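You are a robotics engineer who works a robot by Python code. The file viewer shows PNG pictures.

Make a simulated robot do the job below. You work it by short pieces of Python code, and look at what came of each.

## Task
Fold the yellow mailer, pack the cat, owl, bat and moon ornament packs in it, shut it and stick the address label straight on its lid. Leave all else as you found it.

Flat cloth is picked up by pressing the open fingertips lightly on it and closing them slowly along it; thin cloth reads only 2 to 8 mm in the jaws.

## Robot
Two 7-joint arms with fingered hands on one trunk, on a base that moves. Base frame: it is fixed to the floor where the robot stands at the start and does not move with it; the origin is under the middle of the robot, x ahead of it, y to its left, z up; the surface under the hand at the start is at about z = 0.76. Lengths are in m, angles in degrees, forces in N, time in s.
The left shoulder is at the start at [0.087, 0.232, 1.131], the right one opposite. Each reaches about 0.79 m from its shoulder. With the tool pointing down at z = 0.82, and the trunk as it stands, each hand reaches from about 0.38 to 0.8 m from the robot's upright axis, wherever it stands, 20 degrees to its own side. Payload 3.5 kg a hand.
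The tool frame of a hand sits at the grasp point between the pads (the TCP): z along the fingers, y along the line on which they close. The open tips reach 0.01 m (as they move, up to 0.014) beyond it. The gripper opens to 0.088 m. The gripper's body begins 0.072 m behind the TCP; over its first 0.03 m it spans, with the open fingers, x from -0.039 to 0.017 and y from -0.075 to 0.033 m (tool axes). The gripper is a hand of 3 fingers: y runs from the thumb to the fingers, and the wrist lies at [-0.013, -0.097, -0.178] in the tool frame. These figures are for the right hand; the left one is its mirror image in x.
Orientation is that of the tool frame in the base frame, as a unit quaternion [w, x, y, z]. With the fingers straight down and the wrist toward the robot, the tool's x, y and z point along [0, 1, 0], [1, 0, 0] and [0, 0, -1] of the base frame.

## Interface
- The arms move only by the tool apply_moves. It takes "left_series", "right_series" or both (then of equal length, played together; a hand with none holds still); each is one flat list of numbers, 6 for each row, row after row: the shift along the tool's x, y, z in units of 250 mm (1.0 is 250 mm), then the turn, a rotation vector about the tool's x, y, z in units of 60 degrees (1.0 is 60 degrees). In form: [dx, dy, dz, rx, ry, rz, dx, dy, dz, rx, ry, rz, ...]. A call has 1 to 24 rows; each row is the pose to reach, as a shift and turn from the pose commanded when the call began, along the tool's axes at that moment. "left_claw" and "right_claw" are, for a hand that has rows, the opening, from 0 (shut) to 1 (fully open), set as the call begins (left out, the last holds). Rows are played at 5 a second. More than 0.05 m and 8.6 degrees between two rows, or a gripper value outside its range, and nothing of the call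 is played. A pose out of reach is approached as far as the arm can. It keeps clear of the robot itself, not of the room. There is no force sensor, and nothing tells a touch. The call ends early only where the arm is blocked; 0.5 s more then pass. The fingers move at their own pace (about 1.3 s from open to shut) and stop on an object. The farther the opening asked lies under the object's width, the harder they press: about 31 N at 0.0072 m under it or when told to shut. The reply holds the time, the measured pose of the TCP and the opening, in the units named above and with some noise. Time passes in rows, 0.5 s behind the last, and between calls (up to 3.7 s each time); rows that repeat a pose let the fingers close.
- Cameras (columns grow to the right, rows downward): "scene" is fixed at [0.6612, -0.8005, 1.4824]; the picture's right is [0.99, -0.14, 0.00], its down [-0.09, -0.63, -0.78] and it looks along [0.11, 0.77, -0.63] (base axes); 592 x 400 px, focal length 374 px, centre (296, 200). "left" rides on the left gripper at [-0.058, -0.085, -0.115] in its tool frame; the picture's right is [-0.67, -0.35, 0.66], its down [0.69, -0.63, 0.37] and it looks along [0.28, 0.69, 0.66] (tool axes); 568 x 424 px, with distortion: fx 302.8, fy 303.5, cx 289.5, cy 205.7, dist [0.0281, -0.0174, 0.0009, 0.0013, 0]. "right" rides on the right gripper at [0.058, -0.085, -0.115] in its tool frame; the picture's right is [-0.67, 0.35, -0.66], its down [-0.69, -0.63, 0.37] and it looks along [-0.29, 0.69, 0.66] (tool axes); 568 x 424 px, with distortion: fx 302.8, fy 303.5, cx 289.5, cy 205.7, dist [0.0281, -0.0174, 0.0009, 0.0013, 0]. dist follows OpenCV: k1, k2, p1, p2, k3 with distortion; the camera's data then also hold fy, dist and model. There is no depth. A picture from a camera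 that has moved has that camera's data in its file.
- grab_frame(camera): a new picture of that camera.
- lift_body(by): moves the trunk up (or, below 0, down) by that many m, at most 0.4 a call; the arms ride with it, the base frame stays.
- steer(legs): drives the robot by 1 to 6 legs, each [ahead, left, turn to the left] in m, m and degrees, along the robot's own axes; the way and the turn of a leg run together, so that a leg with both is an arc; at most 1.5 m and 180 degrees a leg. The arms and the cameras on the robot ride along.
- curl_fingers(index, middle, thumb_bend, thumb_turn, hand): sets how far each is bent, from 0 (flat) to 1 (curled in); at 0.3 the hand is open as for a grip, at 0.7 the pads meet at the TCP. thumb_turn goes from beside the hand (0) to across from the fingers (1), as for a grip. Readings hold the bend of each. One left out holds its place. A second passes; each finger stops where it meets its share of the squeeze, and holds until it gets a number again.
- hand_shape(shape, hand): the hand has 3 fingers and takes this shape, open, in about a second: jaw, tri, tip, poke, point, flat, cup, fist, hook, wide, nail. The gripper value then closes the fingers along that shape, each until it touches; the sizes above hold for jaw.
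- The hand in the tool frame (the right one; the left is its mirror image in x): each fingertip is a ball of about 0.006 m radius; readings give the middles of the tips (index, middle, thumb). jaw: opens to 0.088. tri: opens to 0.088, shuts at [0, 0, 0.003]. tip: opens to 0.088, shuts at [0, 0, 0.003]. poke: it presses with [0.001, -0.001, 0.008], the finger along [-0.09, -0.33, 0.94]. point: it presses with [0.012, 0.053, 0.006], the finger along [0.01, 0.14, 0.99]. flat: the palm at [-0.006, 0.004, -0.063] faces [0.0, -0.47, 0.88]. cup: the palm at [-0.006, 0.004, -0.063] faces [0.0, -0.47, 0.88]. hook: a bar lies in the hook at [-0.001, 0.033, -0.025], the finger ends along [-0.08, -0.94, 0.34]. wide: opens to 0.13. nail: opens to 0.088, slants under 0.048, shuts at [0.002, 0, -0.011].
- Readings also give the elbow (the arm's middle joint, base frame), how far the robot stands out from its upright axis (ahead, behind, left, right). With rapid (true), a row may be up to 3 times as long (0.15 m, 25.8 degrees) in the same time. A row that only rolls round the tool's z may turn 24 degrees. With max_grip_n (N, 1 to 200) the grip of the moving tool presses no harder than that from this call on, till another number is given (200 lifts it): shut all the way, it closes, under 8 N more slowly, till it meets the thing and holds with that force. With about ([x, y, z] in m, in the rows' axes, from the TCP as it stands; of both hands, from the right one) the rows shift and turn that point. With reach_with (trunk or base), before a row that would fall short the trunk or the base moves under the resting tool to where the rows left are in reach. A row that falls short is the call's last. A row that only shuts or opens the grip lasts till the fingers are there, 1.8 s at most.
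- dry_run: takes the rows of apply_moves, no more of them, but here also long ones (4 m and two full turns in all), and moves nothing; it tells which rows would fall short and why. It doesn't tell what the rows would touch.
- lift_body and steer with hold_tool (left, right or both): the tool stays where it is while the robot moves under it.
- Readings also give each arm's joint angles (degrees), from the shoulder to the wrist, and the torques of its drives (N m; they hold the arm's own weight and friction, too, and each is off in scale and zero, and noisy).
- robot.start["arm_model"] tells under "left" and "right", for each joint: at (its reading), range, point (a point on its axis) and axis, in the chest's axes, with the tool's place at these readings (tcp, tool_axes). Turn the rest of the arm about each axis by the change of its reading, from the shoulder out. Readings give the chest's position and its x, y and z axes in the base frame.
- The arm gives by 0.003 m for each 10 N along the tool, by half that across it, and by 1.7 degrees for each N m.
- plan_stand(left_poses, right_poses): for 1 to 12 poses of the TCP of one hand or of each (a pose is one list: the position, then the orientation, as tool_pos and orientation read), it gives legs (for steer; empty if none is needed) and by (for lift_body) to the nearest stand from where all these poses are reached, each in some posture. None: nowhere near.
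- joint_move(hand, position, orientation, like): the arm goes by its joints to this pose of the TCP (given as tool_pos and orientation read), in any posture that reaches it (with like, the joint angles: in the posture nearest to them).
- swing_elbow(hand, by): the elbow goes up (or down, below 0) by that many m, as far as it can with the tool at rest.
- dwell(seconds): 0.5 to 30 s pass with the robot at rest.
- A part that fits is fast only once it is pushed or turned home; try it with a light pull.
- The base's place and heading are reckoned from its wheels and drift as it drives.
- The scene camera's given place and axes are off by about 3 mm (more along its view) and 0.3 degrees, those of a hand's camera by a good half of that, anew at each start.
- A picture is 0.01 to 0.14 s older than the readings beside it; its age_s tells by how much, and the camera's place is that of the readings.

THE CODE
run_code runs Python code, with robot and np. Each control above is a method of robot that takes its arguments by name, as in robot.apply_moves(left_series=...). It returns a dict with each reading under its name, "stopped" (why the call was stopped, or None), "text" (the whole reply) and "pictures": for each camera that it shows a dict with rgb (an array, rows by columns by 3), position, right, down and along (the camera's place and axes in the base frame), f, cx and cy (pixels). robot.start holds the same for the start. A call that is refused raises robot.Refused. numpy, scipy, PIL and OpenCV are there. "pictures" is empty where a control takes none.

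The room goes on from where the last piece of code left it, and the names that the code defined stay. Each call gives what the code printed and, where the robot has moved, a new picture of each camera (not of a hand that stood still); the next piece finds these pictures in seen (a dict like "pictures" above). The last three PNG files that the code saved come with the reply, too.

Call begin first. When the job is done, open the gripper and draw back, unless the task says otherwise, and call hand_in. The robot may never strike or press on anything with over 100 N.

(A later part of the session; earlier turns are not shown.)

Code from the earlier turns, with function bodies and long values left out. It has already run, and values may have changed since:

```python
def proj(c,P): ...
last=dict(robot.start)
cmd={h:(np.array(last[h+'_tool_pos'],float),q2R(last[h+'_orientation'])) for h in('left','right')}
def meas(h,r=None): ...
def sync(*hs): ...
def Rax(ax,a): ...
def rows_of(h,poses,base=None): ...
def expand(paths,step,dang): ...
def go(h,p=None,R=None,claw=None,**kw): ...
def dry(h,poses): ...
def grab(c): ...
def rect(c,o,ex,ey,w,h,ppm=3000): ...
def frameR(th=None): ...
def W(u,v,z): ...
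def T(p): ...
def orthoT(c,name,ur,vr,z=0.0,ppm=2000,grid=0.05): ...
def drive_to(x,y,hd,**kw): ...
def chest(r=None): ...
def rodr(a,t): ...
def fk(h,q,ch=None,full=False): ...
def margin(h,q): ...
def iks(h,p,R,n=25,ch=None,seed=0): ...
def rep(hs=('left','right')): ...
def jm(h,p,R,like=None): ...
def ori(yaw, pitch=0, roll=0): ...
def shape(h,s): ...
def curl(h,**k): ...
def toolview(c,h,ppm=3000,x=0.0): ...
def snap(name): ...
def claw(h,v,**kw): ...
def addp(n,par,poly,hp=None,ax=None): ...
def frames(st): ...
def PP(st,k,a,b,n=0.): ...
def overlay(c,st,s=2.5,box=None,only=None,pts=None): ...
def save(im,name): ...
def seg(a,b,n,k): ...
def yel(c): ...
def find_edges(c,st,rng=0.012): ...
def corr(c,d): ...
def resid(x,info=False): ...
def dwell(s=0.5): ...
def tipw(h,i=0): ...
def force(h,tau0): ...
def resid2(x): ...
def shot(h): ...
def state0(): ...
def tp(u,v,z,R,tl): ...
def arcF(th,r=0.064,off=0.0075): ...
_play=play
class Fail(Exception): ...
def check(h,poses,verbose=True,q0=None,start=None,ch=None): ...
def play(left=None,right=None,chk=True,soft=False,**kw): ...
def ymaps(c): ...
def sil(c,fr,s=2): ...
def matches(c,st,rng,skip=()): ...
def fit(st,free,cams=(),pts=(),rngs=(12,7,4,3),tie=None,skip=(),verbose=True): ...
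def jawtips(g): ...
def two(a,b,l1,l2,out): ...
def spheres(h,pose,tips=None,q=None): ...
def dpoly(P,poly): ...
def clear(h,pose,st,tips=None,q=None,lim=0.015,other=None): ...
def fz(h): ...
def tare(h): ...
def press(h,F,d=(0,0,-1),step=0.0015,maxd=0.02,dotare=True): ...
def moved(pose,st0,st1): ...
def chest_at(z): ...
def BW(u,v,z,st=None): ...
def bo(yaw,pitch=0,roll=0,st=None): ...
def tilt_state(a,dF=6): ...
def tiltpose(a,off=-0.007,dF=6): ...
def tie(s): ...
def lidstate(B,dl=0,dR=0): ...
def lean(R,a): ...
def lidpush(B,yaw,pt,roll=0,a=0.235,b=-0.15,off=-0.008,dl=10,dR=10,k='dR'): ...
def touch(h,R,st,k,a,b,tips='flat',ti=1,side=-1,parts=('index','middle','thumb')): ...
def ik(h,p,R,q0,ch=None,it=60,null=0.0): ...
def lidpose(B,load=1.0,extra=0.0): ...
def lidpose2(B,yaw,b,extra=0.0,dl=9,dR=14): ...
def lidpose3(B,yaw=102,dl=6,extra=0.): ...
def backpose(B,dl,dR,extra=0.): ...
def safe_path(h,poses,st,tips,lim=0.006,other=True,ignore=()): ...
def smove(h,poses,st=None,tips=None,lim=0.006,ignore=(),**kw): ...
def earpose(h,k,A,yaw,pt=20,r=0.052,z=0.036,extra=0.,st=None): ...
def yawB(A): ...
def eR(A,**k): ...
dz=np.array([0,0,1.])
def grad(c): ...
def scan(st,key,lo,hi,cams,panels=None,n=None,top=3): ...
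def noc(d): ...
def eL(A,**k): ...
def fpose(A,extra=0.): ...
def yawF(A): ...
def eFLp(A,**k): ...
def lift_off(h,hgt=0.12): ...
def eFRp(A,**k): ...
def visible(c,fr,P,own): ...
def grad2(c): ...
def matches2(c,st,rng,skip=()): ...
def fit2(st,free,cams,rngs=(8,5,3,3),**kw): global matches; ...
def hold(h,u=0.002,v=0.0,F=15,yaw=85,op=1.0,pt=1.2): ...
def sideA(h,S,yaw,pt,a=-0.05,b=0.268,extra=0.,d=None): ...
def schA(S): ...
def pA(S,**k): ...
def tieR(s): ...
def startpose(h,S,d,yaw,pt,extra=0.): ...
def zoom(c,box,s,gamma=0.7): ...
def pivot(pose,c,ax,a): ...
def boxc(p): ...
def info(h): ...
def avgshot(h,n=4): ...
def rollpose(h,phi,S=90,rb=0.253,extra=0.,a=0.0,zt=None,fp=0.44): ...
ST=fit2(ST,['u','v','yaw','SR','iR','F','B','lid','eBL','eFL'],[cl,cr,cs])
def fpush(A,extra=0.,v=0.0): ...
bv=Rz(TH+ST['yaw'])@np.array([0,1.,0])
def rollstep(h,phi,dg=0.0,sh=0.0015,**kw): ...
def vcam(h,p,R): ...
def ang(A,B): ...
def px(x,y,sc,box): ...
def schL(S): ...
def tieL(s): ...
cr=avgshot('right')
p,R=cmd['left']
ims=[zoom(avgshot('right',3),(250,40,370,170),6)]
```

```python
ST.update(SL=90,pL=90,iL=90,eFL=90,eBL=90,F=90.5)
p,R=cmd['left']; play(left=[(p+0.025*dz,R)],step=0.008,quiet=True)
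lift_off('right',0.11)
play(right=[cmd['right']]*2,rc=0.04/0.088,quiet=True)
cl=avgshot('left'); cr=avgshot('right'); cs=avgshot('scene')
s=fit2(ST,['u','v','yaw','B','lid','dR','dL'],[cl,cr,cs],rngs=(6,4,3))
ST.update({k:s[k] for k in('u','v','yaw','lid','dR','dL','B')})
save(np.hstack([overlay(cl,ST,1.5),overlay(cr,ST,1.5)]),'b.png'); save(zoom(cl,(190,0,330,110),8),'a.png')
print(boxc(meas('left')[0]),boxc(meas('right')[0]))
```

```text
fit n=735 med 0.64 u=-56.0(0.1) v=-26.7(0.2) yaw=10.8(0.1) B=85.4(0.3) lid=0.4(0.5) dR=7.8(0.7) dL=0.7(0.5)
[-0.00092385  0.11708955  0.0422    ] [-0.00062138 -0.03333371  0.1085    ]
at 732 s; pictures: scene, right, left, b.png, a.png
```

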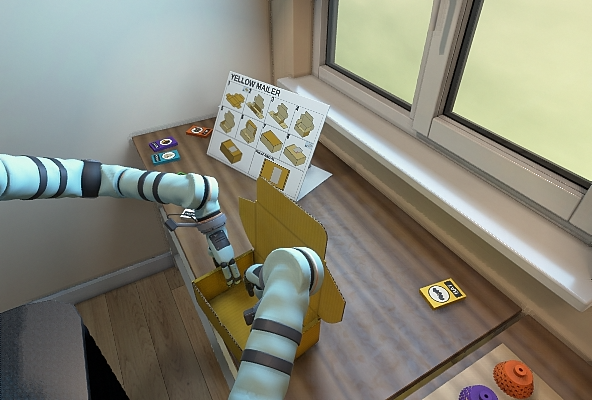

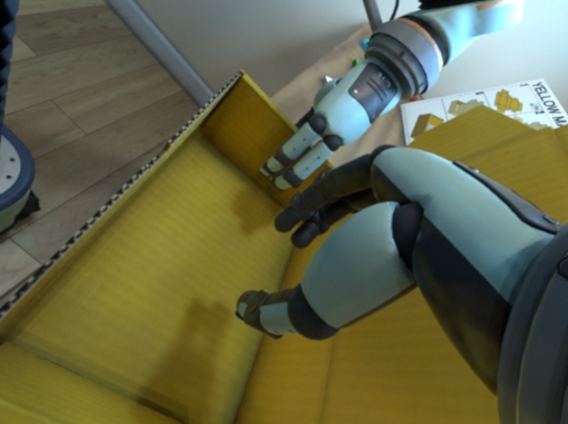

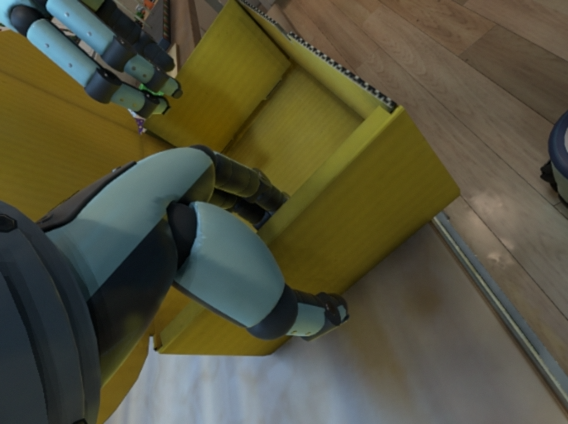

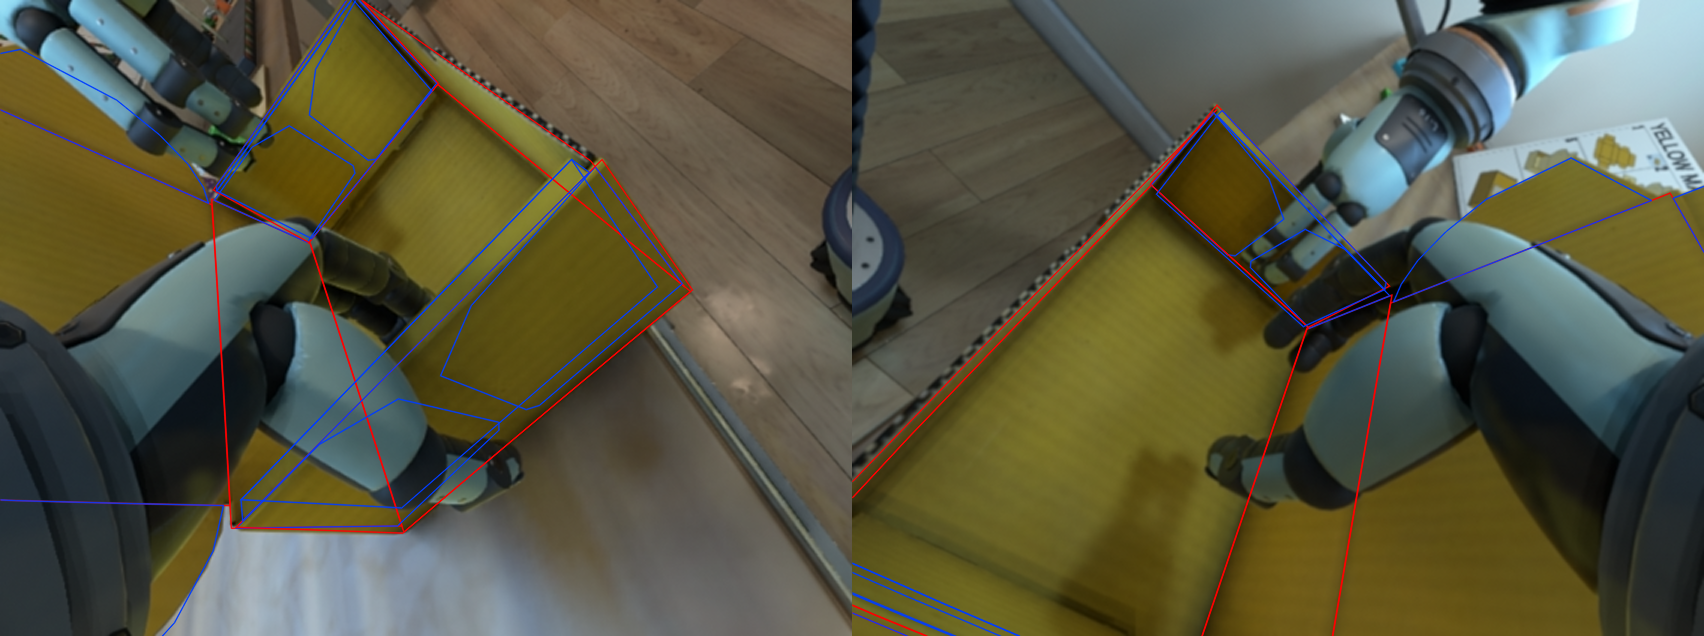

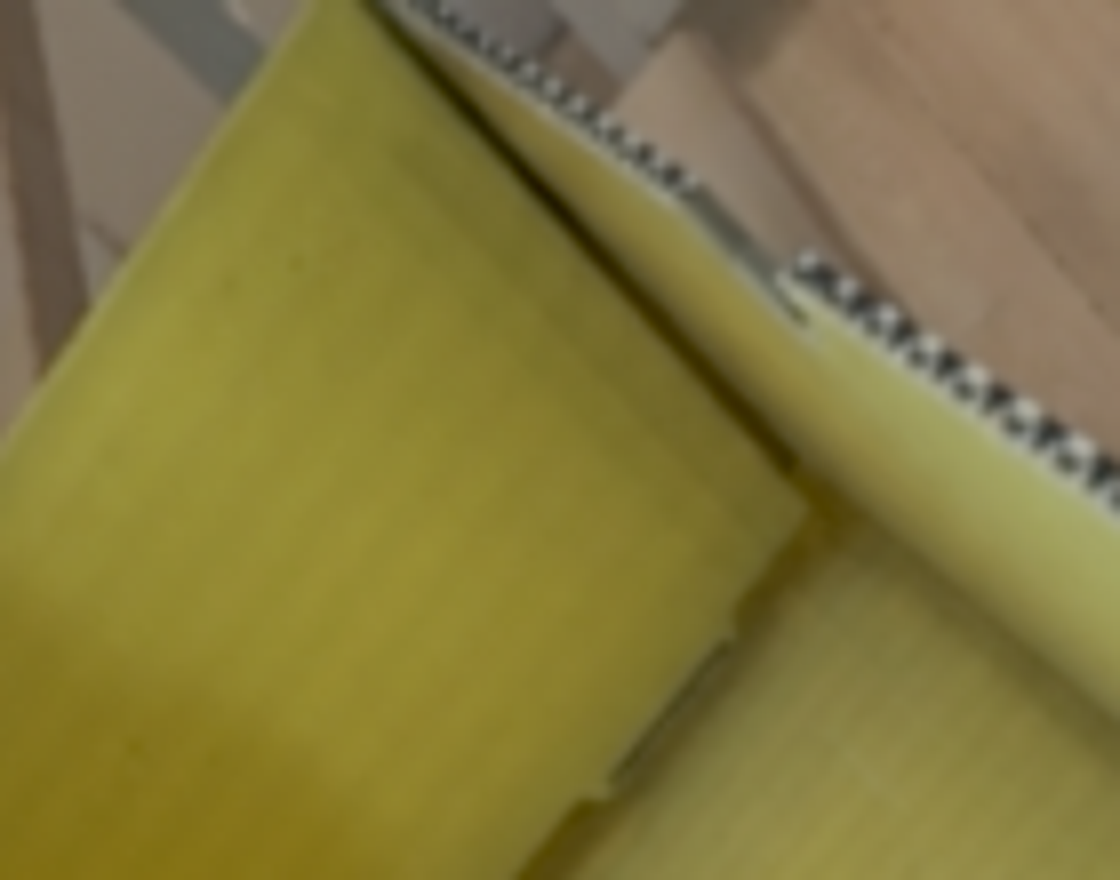

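```python
Rr=bo(90,-1); st_=dict(ST,pR=78,iR=88)
smove('right',[(BW(0.0,-0.112,0.11),Rr),(BW(0.0,-0.112,0.022),Rr)],st=st_,tips=jawtips(0.04),quiet=True,lim=0.002)
BX=(215,30,315,125)
ims=[zoom(avgshot('left',3),BX,6)]; tare('right')
play(right=[(BW(0.0,-0.1165,0.022),Rr)]*3,rc=0.011/0.088,quiet=True,max_grip_n=30); dwell(0.5)
play(right=[cmd['right']]*2,rc=0.0,quiet=True,max_grip_n=30); dwell(0.8); info('right')
ims.append(zoom(avgshot('left',3),BX,6))
p,R=cmd['right']
for d in(0.005,0.009,0.012):
    _play(None,[(p-d*dz,R)],step=0.003,quiet=True,tol=0.03); info('right')
ims.append(zoom(avgshot('left',3),BX,6)); save(np.hstack(ims),'a.png')
```

```text
tips [[-6.0, -108.0, 18.0], [10.0, -106.0, 19.0], [-2.0, -123.0, 19.0]] bend [0.7, 0.69, 0.66, 1.0] F [-3.  -1.2  1. ] err [-1.   1.1 -1.7]
tips [[-6.0, -108.0, 15.0], [10.0, -108.0, 17.0], [-2.0, -124.0, 16.0]] bend [0.7, 0.7, 0.66, 1.0] F [-4.1 -3.2  7. ] err [-0.9  0.8  0.7]
tips [[-6.0, -108.0, 15.0], [11.0, -108.0, 17.0], [-1.0, -123.0, 16.0]] bend [0.7, 0.7, 0.66, 1.0] F [-9.8 -5.4 17.5] err [-0.8  1.2  3.6]
tips [[-6.0, -107.0, 14.0], [8.0, -106.0, 16.0], [-1.0, -122.0, 15.0]] bend [0.7, 0.71, 0.65, 1.0] F [-5.7 -4.5 21. ] err [-0.8  2.2  5.8]
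at 739 s; pictures: scene, right, a.png
```

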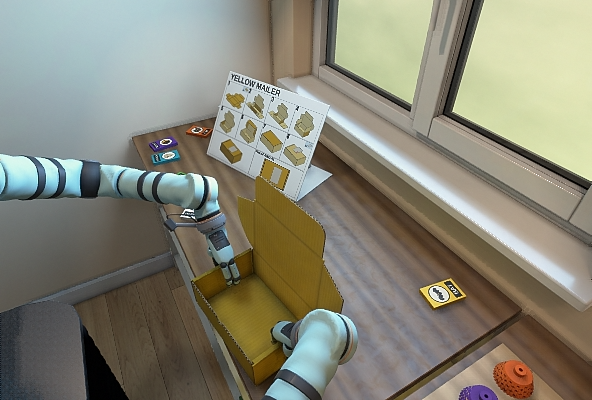

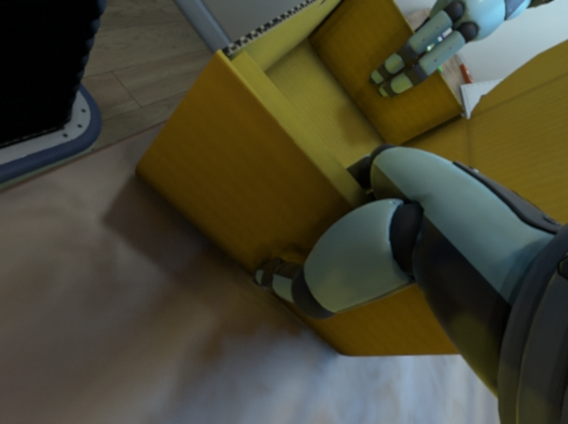

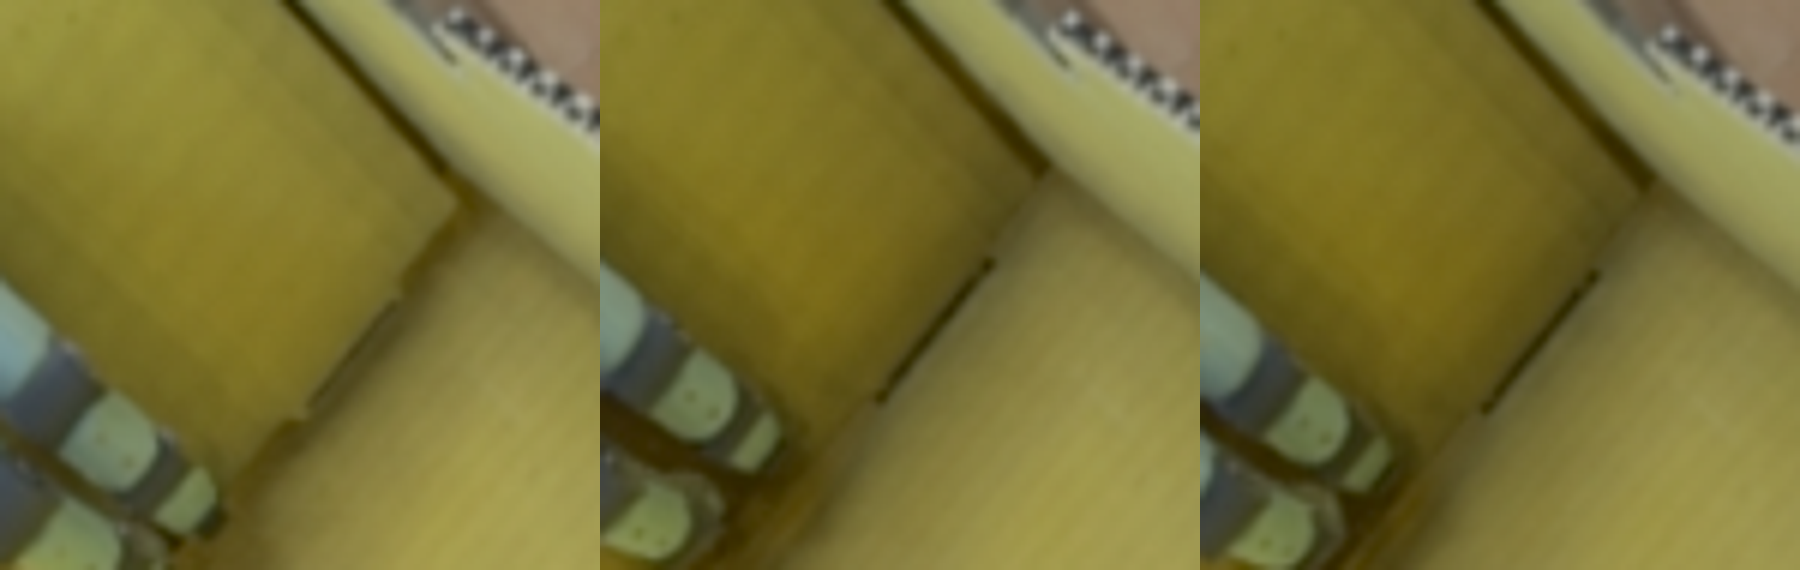

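```python
_play(None,[(p-0.004*dz,R)],step=0.003,quiet=True,tol=0.03)
_play(None,[(p,R)]*2,rc=0.014/0.088,step=0.003,quiet=True,tol=0.03)
play(right=[(p,R)]*2,rc=0.032/0.088,quiet=True); dwell(0.5)
cl=avgshot('left'); cr=avgshot('right'); cs=avgshot('scene'); save(zoom(cl,BX,8),'a.png')
s=fit2(ST,['u','v','yaw','B','lid'],[cl,cr,cs],rngs=(8,6,4,3))
ST.update({k:s[k] for k in('u','v','yaw','lid','B')})
p,R=cmd['left']; play(left=[(p+0.075*dz,R)],step=0.012,quiet=True)
shape('left','poke'); dwell(1.5); print(last['left_fingertips'])
Rr=bo(90,-1); hp=(BW(0.02,-0.1145,0.02),Rr); qh,e=ik('right',*hp,np.array(last['right_joint angles'],float),it=40); OS=spheres('right',hp,jawtips(0.03),qh)
print(clear('right',hp,ST,jawtips(0.03),qh,0.02))
for yw,pt in[(-80,15),(-70,15),(-70,22),(-60,18)]:
    Rl=bo(yw,pt); P=BW(-0.04,-0.113,0.086)-Rl@np.array(last['left_fingertips'][0])
    ok,q=check('left',[(P+0.02*dz,Rl),(P,Rl)])
    print(yw,pt,clear('left',(P,Rl),ST,'poke',q,0.03,OS), proj(vcam('left',P,Rl),[BW(-0.04,-0.112,0),BW(0.04,-0.112,0)]).round(0).tolist())
```

```text
fit n=828 med 0.93 u=-56.2(0.1) v=-28.2(0.2) yaw=11.0(0.1) B=89.7(0.3) lid=-5.6(0.5)
left poke [0.58, 0.89, 0.0, 0.04] [[0.0004, 0.0134, 0.0059], [0.0085, -0.0035, -0.0337], [-0.0277, 0.0351, -0.0272]] 0.0
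[[0.0004, 0.0134, 0.0059], [0.0069, -0.0034, -0.039], [-0.0278, 0.0331, -0.0259]]
{'thumb-SR': 4, 'thumb-pR': 4, 'wrist-dR': 5, 'palm-pR': 8, 'palm-iR': 8, 'thumb-iR': 10, 'middle-base': 11, 'index-base': 11, 'thumb-eBR': 11, 'palm-SR': 11, 'middle-iR': 12, 'index-iR': 12, 'arm-dR': 13, 'middle-table': 13, 'index-table': 13, 'thumb-table': 14, 'palm-eBR': 15, 'middle-eBR': 16, 'index-eBR': 16, 'thumb-base': 18, 'thumb-eFR': 19, 'middle-SR': 19, 'index-SR': 19, 'index-pR': 19}
check left min margin 39 at [ 52.  45. -40. 105. 100. -80.  -0.] max err 0.0000 end [ 52.  19. -48.  95.  67. -62.  12.]
-80 15 {'index-pR': 6, 'index-iR': 6, 'index-SR': 13, 'index-eFR': 14, 'index-F': 25, 'middle-OTHER': 28} [[391.0, 307.0], [306.0, 353.0]]
check left min margin 37 at [ 52.  41. -42. 107.  91. -76.   8.] max err 0.0000 end [ 51.  19. -50.  99.  54. -65.  30.]
-70 15 {'index-pR': 6, 'index-iR': 6, 'index-SR': 12, 'index-eFR': 13, 'index-F': 24, 'middle-OTHER': 27} [[391.0, 308.0], [305.0, 335.0]]
check left min margin 37 at [ 49.  36. -42. 107.  81. -70.  11.] max err 0.0000 end [ 44.  18. -47. 101.  49. -57.  22.]
-70 22 {'index-pR': 5, 'index-iR': 5, 'index-SR': 11, 'index-eFR': 12, 'index-F': 23, 'thumb-F': 24, 'middle-OTHER': 29} [[398.0, 320.0], [311.0, 348.0]]
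check left min margin 35 at [ 50.  36. -44. 109.  76. -73.  21.] max err 0.0000 end [ 47.  16. -50. 103.  39. -68.  43.]
-60 18 {'index-pR': 4, 'index-iR': 4, 'index-SR': 10, 'index-eFR': 12, 'index-F': 22, 'middle-OTHER': 27, 'thumb-F': 29} [[394.0, 313.0], [310.0, 323.0]]
at 749 s; pictures: scene, right, left, a.png
```

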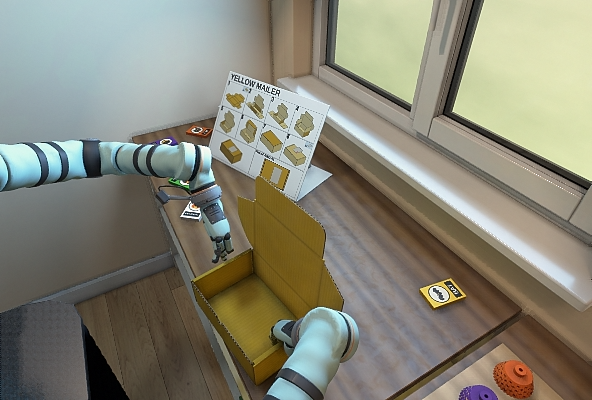

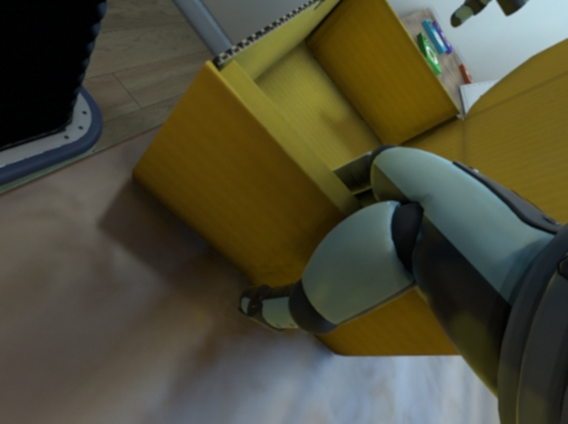

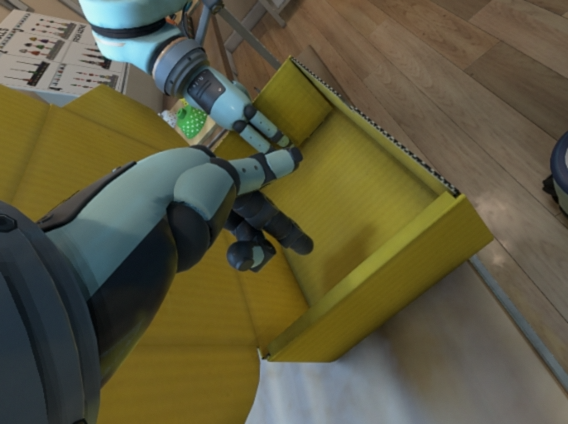

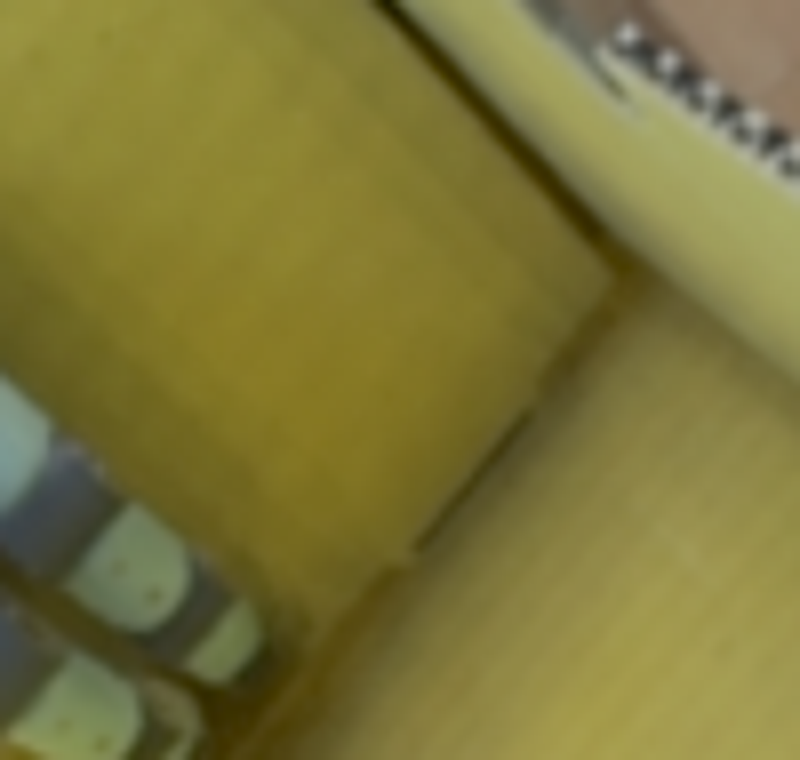

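```python
ST.update(B=86,lid=-1)
play(right=[(BW(0.012,-0.1155,0.02),bo(86,-1))],step=0.004,dang=2,quiet=True)
Rl=bo(-78,15); tl=np.array(last['left_fingertips'][0]); P=BW(-0.04,-0.1125,0.086)-Rl@tl
smove('left',[(P+0.035*dz+0.05*bv,Rl),(P+0.012*dz,Rl),(P+0.004*dz,Rl)],tips=np.array(last['left_fingertips'])*[-1,1,1],quiet=True,lim=0.003); dwell(0.5); info('left')
e=BW(-0.04,-0.1125,0.09)-tipw('left',0); e[2]=0; go('left',cmd['left'][0]+e,quiet=True); dwell(0.5); info('left')
c0=avgshot('left',3); r0=avgshot('right',3)
press('left',18,step=0.0015,maxd=0.02); info('left')
c1_=avgshot('left',3); r1=avgshot('right',3)
save(np.hstack([zoom(k,(290,220,450,390),5) for k in (c0,c1_)]),'a.png'); save(np.hstack([zoom(k,(170,20,370,200),4) for k in (r0,r1)]),'b.png')
```

```text
tips [[-40.0, -113.0, 89.0], [-39.0, -86.0, 127.0], [-63.0, -132.0, 124.0]] bend [0.59, 0.93, 0.0, 0.1] F [-2.8  8.9 -0.3] err [-0.2  1.4 -1.8]
tips [[-39.0, -113.0, 90.0], [-38.0, -86.0, 128.0], [-65.0, -132.0, 125.0]] bend [0.59, 0.93, 0.0, 0.08] F [-3.5 10.4  0.1] err [ 0.5  1.1 -1.4]
press left moved 15.0 mm F [ 2.3 -3.3 21.3] cmd [-0.0789 -0.136   0.0773] meas [-0.0768 -0.1375  0.0858] [[-0.0022, -0.0015, 0.0014], [0.0069, -0.0034, -0.039], [-0.0292, 0.0337, -0.0263]]
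tips [[-43.0, -103.0, 84.0], [-37.0, -88.0, 122.0], [-64.0, -134.0, 120.0]] bend [0.72, 0.93, 0.0, 0.08] F [ 1.6 -3.7 21.3] err [ 1.8 -1.8  8.5]
at 761 s; pictures: scene, right, left, a.png, b.png
```

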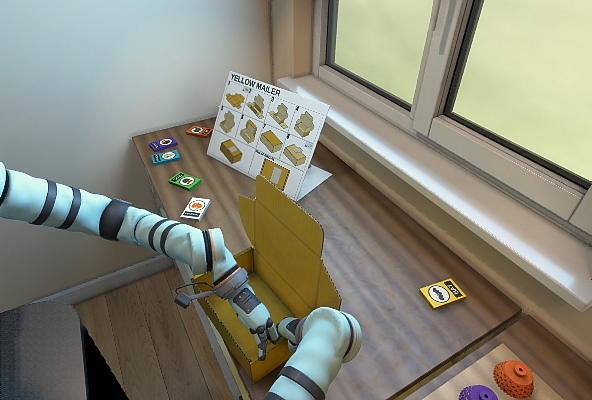

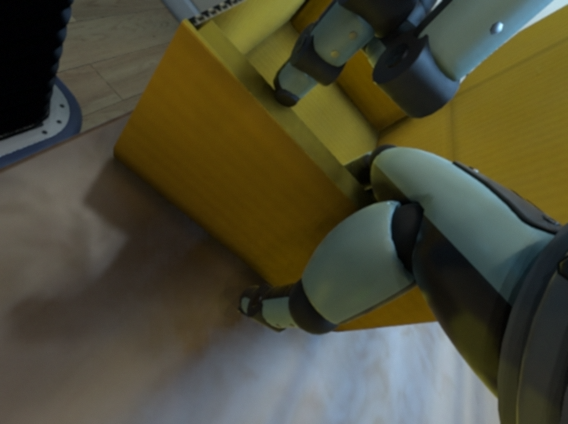

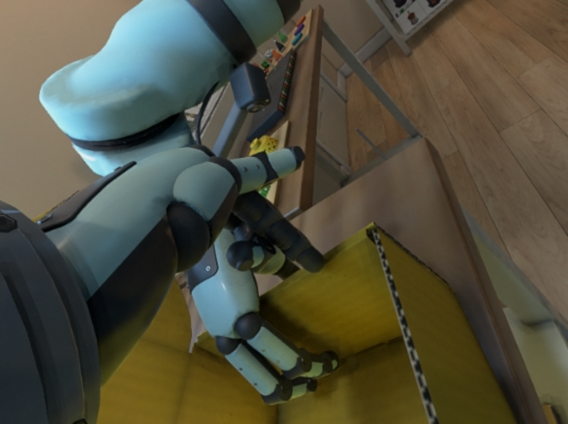

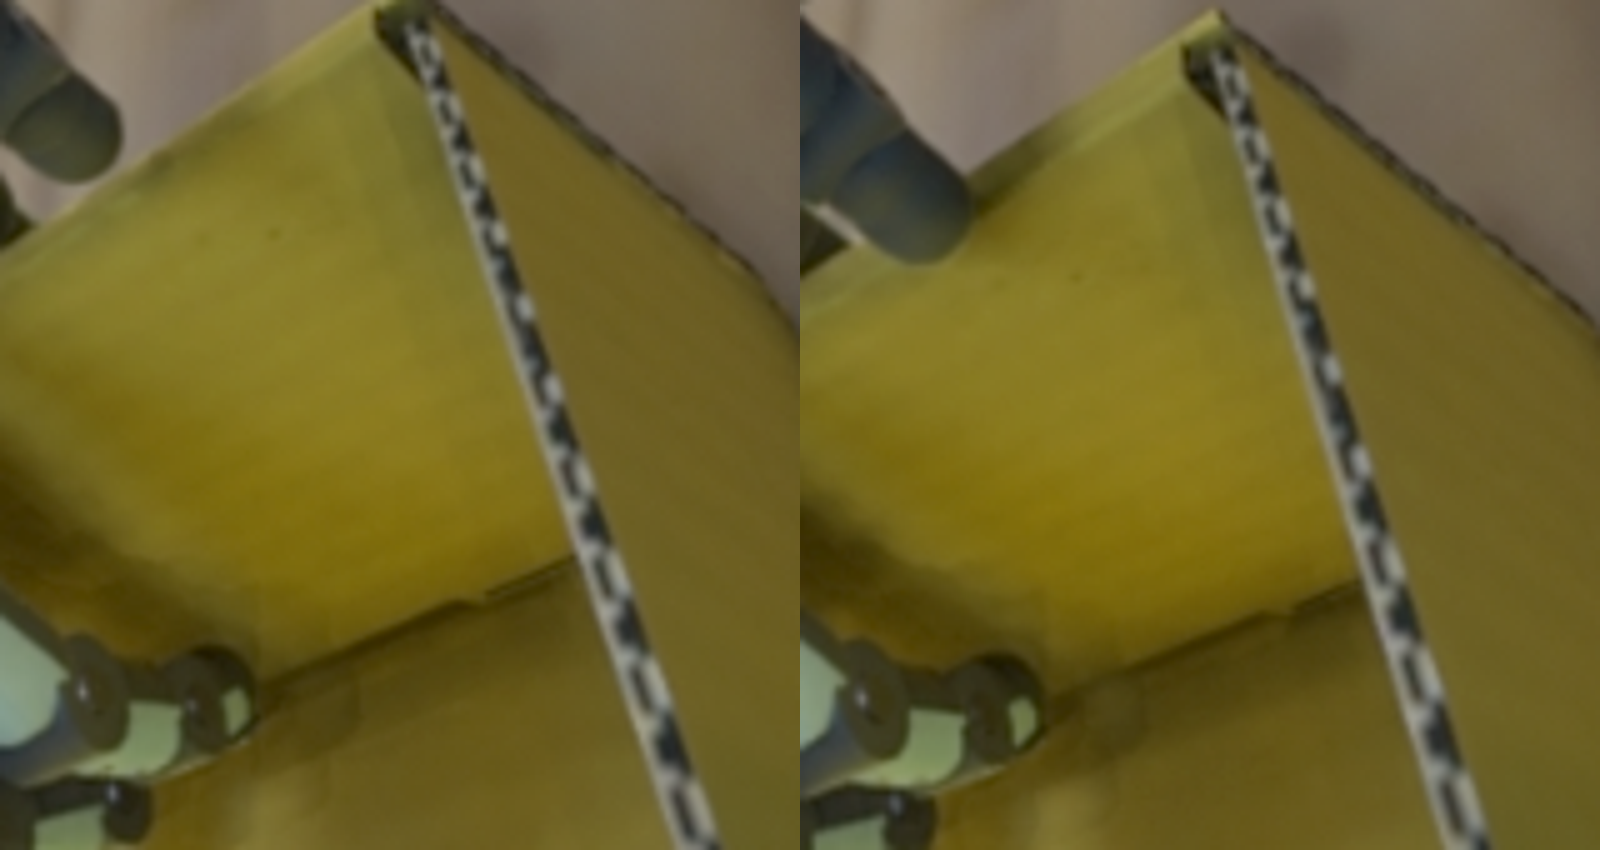

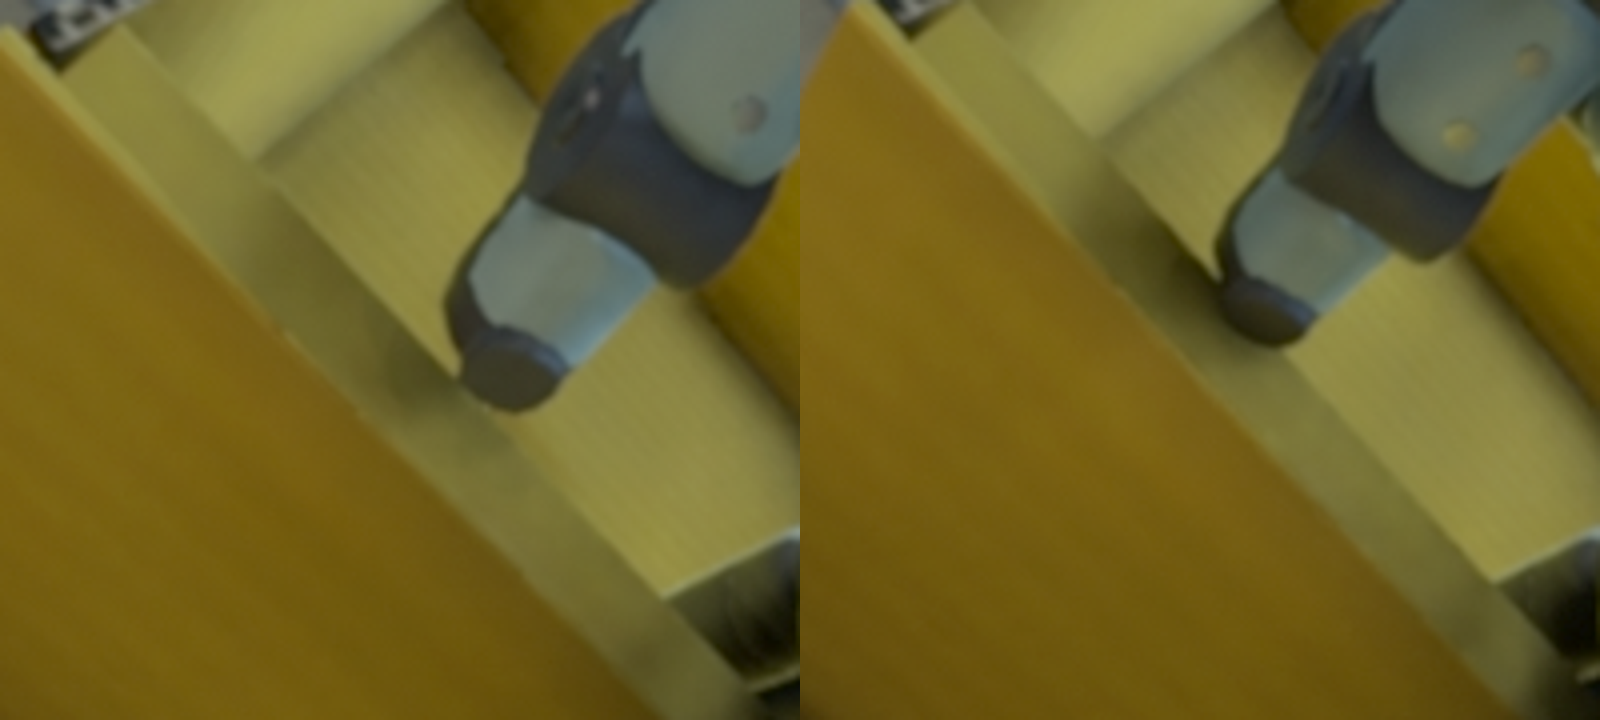

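```python
s=fit2(ST,['u','v','yaw'],[c1_,r1],rngs=(12,8,5,3)); save(np.hstack([overlay(c1_,s,1.5),overlay(r1,s,1.5)]),'b.png')
ST.update({k:s[k] for k in('u','v','yaw')})
_play([(cmd['left'][0]+0.003*dz,cmd['left'][1])],None,quiet=True,tol=0.03); info('left')
BX=(330,310,430,385); ims=[]
for g,vv in((0.022,-0.113),(0.016,-0.1145),(0.012,-0.116),(0.008,-0.1165)):
    play(right=[(BW(0.012,vv,0.02),bo(88,-1))]*2,rc=g/0.088,step=0.004,dang=2,quiet=True,max_grip_n=18); dwell(0.5); print(g,last['right_finger_gap'],end=' '); info('right'); info('left')
    ims.append(zoom(avgshot('left',3),BX,8))
save(np.vstack([np.hstack(ims[:2]),np.hstack(ims[2:])]),'a.png')
```

```text
fit n=218 med 0.93 u=-56.7(0.2) v=-23.5(0.3) yaw=9.4(0.1)
tips [[-41.0, -109.0, 84.0], [-35.0, -94.0, 123.0], [-61.0, -140.0, 120.0]] bend [0.72, 0.93, 0.0, 0.08] F [-0.2 -3.7 16. ] err [ 1.6 -1.1  5.6]
0.022 0.0186 tips [[6.0, -97.0, 16.0], [20.0, -96.0, 16.0], [11.0, -125.0, 17.0]] bend [0.62, 0.61, 0.62, 1.0] F [-2.2 -1.2  1.3] err [-0.4  1.5 -0.8]
tips [[-41.0, -109.0, 84.0], [-35.0, -94.0, 123.0], [-61.0, -140.0, 120.0]] bend [0.72, 0.93, 0.0, 0.07] F [ 1.3 -3.8 14.5] err [ 1.7 -1.3  5.6]
0.016 0.0173 tips [[9.0, -97.0, 16.0], [23.0, -98.0, 15.0], [13.0, -126.0, 18.0]] bend [0.63, 0.62, 0.62, 1.0] F [-4.1  1.1  3. ] err [ 1.9  3.  -0.7]
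tips [[-41.0, -109.0, 84.0], [-35.0, -94.0, 123.0], [-61.0, -140.0, 120.0]] bend [0.72, 0.93, 0.0, 0.08] F [ 0.6 -3.6 14.6] err [ 1.6 -1.1  5.6]
0.012 0.0129 tips [[9.0, -104.0, 17.0], [24.0, -104.0, 17.0], [13.0, -123.0, 18.0]] bend [0.68, 0.66, 0.65, 1.0] F [-3.1 -0.7  1.3] err [ 1.4  1.7 -0.5]
tips [[-41.0, -107.0, 85.0], [-36.0, -93.0, 123.0], [-61.0, -139.0, 121.0]] bend [0.72, 0.93, 0.0, 0.08] F [ 1.1 -3.7 13. ] err [ 0.9 -0.3  6.3]
0.008 0.0091 tips [[8.0, -104.0, 15.0], [22.0, -103.0, 15.0], [13.0, -122.0, 18.0]] bend [0.67, 0.65, 0.66, 1.0] F [-2.2  2.3  1.4] err [ 0.4  2.8 -1.2]
tips [[-42.0, -107.0, 85.0], [-36.0, -93.0, 123.0], [-61.0, -139.0, 121.0]] bend [0.72, 0.93, 0.0, 0.07] F [-0.  -2.2 13.7] err [ 0.8 -0.1  6.2]
at 769 s; pictures: scene, right, b.png, a.png
```

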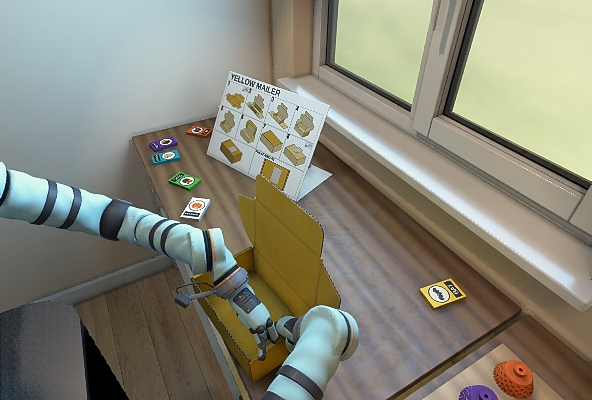

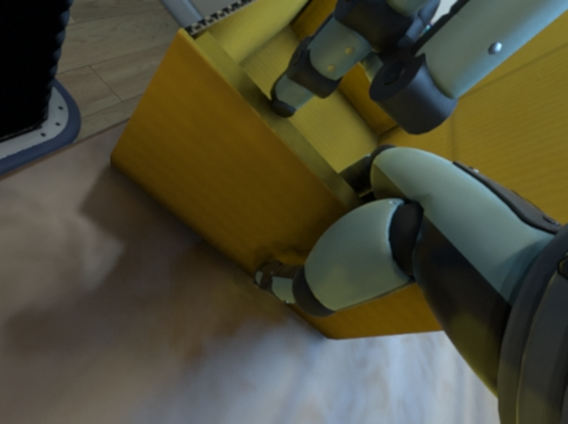

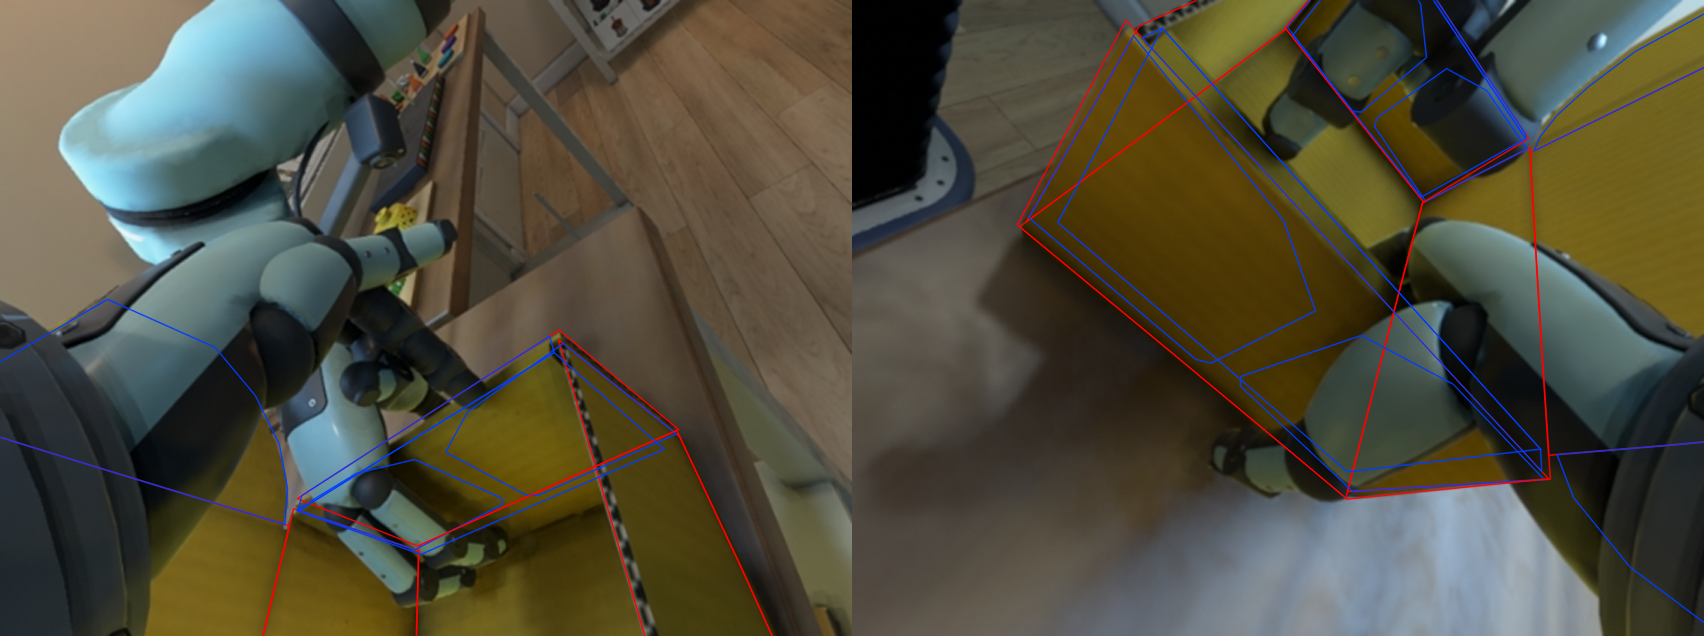

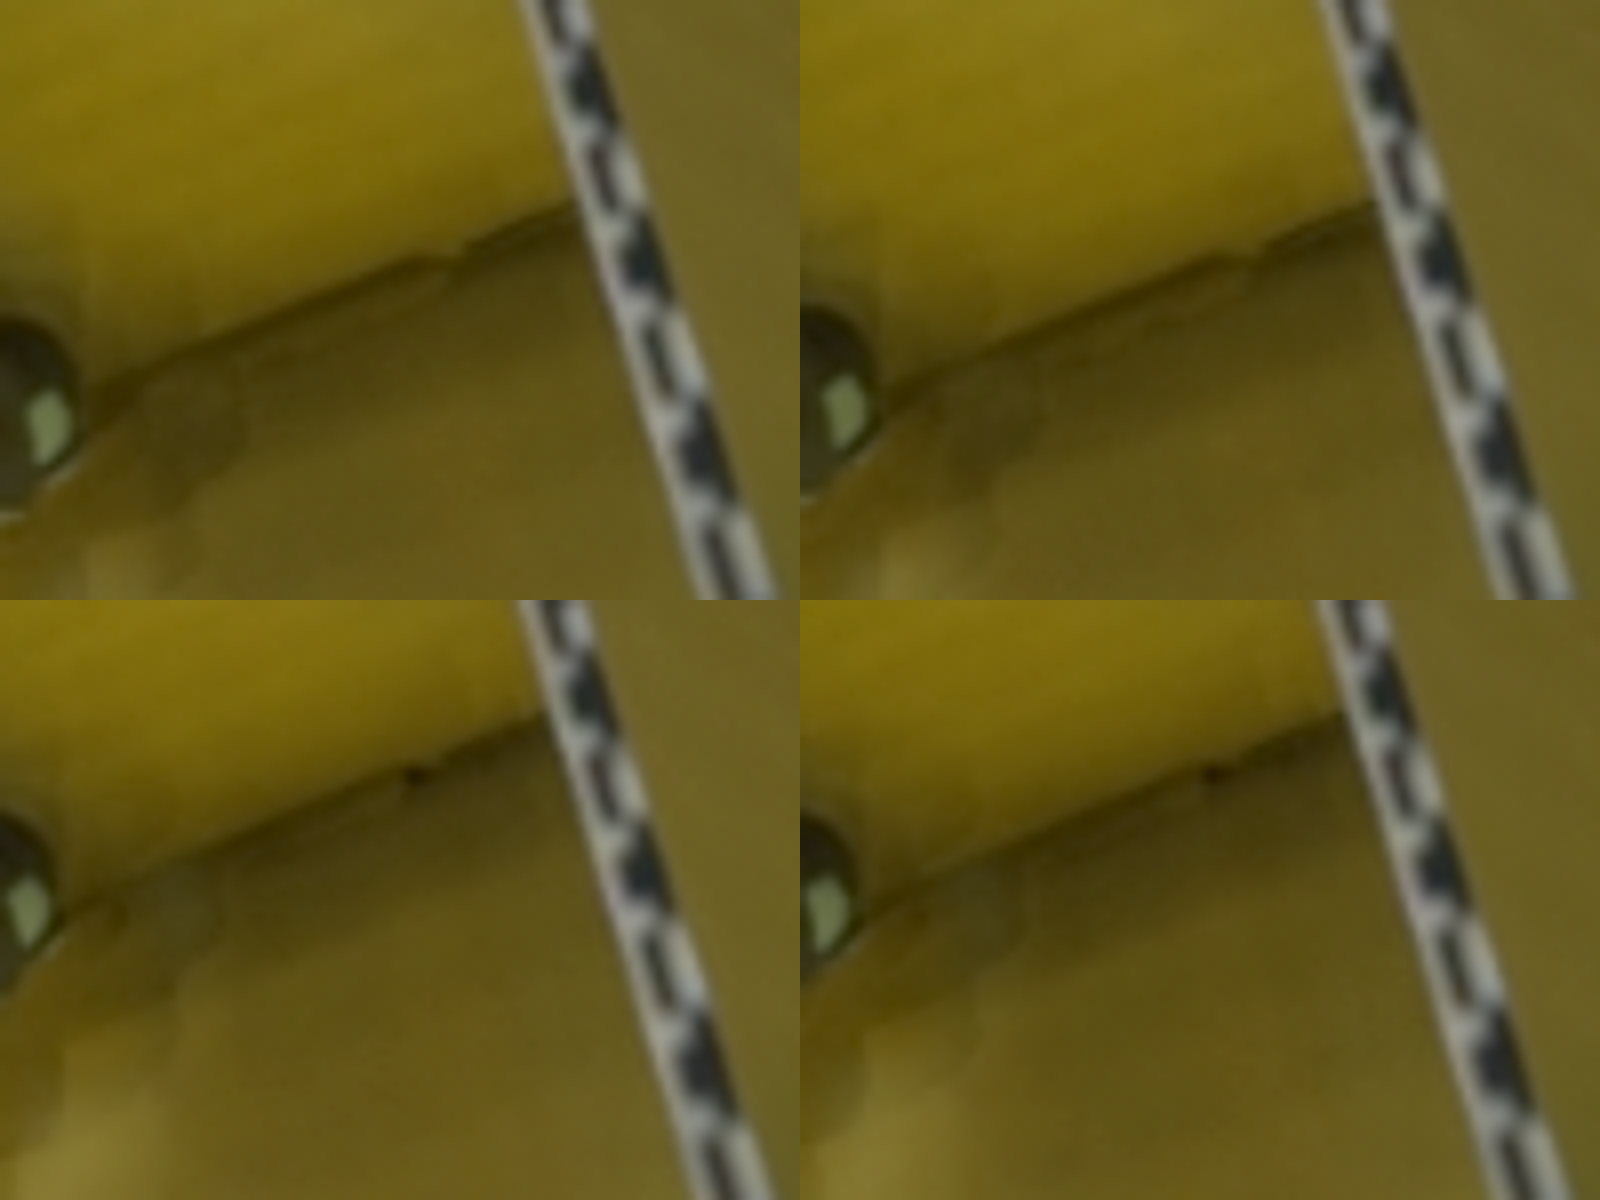

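```python
for i in range(2):
    _play([(cmd['left'][0]-0.0025*dz,cmd['left'][1])],None,quiet=True,tol=0.03); info('left')
ims=[zoom(avgshot('left',3),BX,8)]
dwell(30); dwell(30); info('left')
for g in (0.013,0.02,0.035):
    play(right=[cmd['right']]*2,rc=g/0.088,quiet=True)
dwell(0.5); info('right'); ims.append(zoom(avgshot('left',3),BX,8))
p,R=cmd['left']
_play([(p+0.012*dz,R)],None,step=0.002,quiet=True,tol=0.03); info('left'); ims.append(zoom(avgshot('left',3),BX,8))
play(left=[(p+0.024*dz,R)],step=0.003,quiet=True); dwell(1.0); info('left')
cl=avgshot('left'); save(np.vstack([np.hstack(ims[:2]),np.hstack([ims[2],zoom(cl,(330,300,430,375),8)])]),'a.png')
```

```text
tips [[-42.0, -106.0, 85.0], [-36.0, -92.0, 123.0], [-62.0, -139.0, 121.0]] bend [0.72, 0.93, 0.0, 0.08] F [ 0.1 -1.3 20.1] err [0.7 0.3 8.6]
tips [[-42.0, -106.0, 85.0], [-36.0, -92.0, 123.0], [-62.0, -139.0, 121.0]] bend [0.72, 0.93, 0.0, 0.07] F [ 1.  -3.7 23.7] err [ 0.7  0.2 11.1]
tips [[-43.0, -107.0, 84.0], [-37.0, -93.0, 122.0], [-63.0, -140.0, 120.0]] bend [0.72, 0.93, 0.0, 0.08] F [-0.2 -3.  24. ] err [-0.3 -1.1 10.2]
tips [[10.0, -92.0, 15.0], [24.0, -91.0, 15.0], [12.0, -139.0, 17.0]] bend [0.54, 0.54, 0.54, 1.0] F [-2.  -1.3  1. ] err [ 1.1  1.9 -1.6]
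tips [[-40.0, -111.0, 85.0], [-36.0, -92.0, 124.0], [-61.0, -138.0, 120.0]] bend [0.7, 0.93, 0.0, 0.09] F [ 0.8 -2.3 -1.1] err [0.4 0.8 0.2]
tips [[-35.0, -118.0, 96.0], [-35.0, -93.0, 135.0], [-60.0, -140.0, 131.0]] bend [0.62, 0.93, 0.0, 0.09] F [ 0.4 -1.4 -0.6] err [ 1.6 -0.5 -1.3]
at 839 s; pictures: scene, right, left, a.png
```

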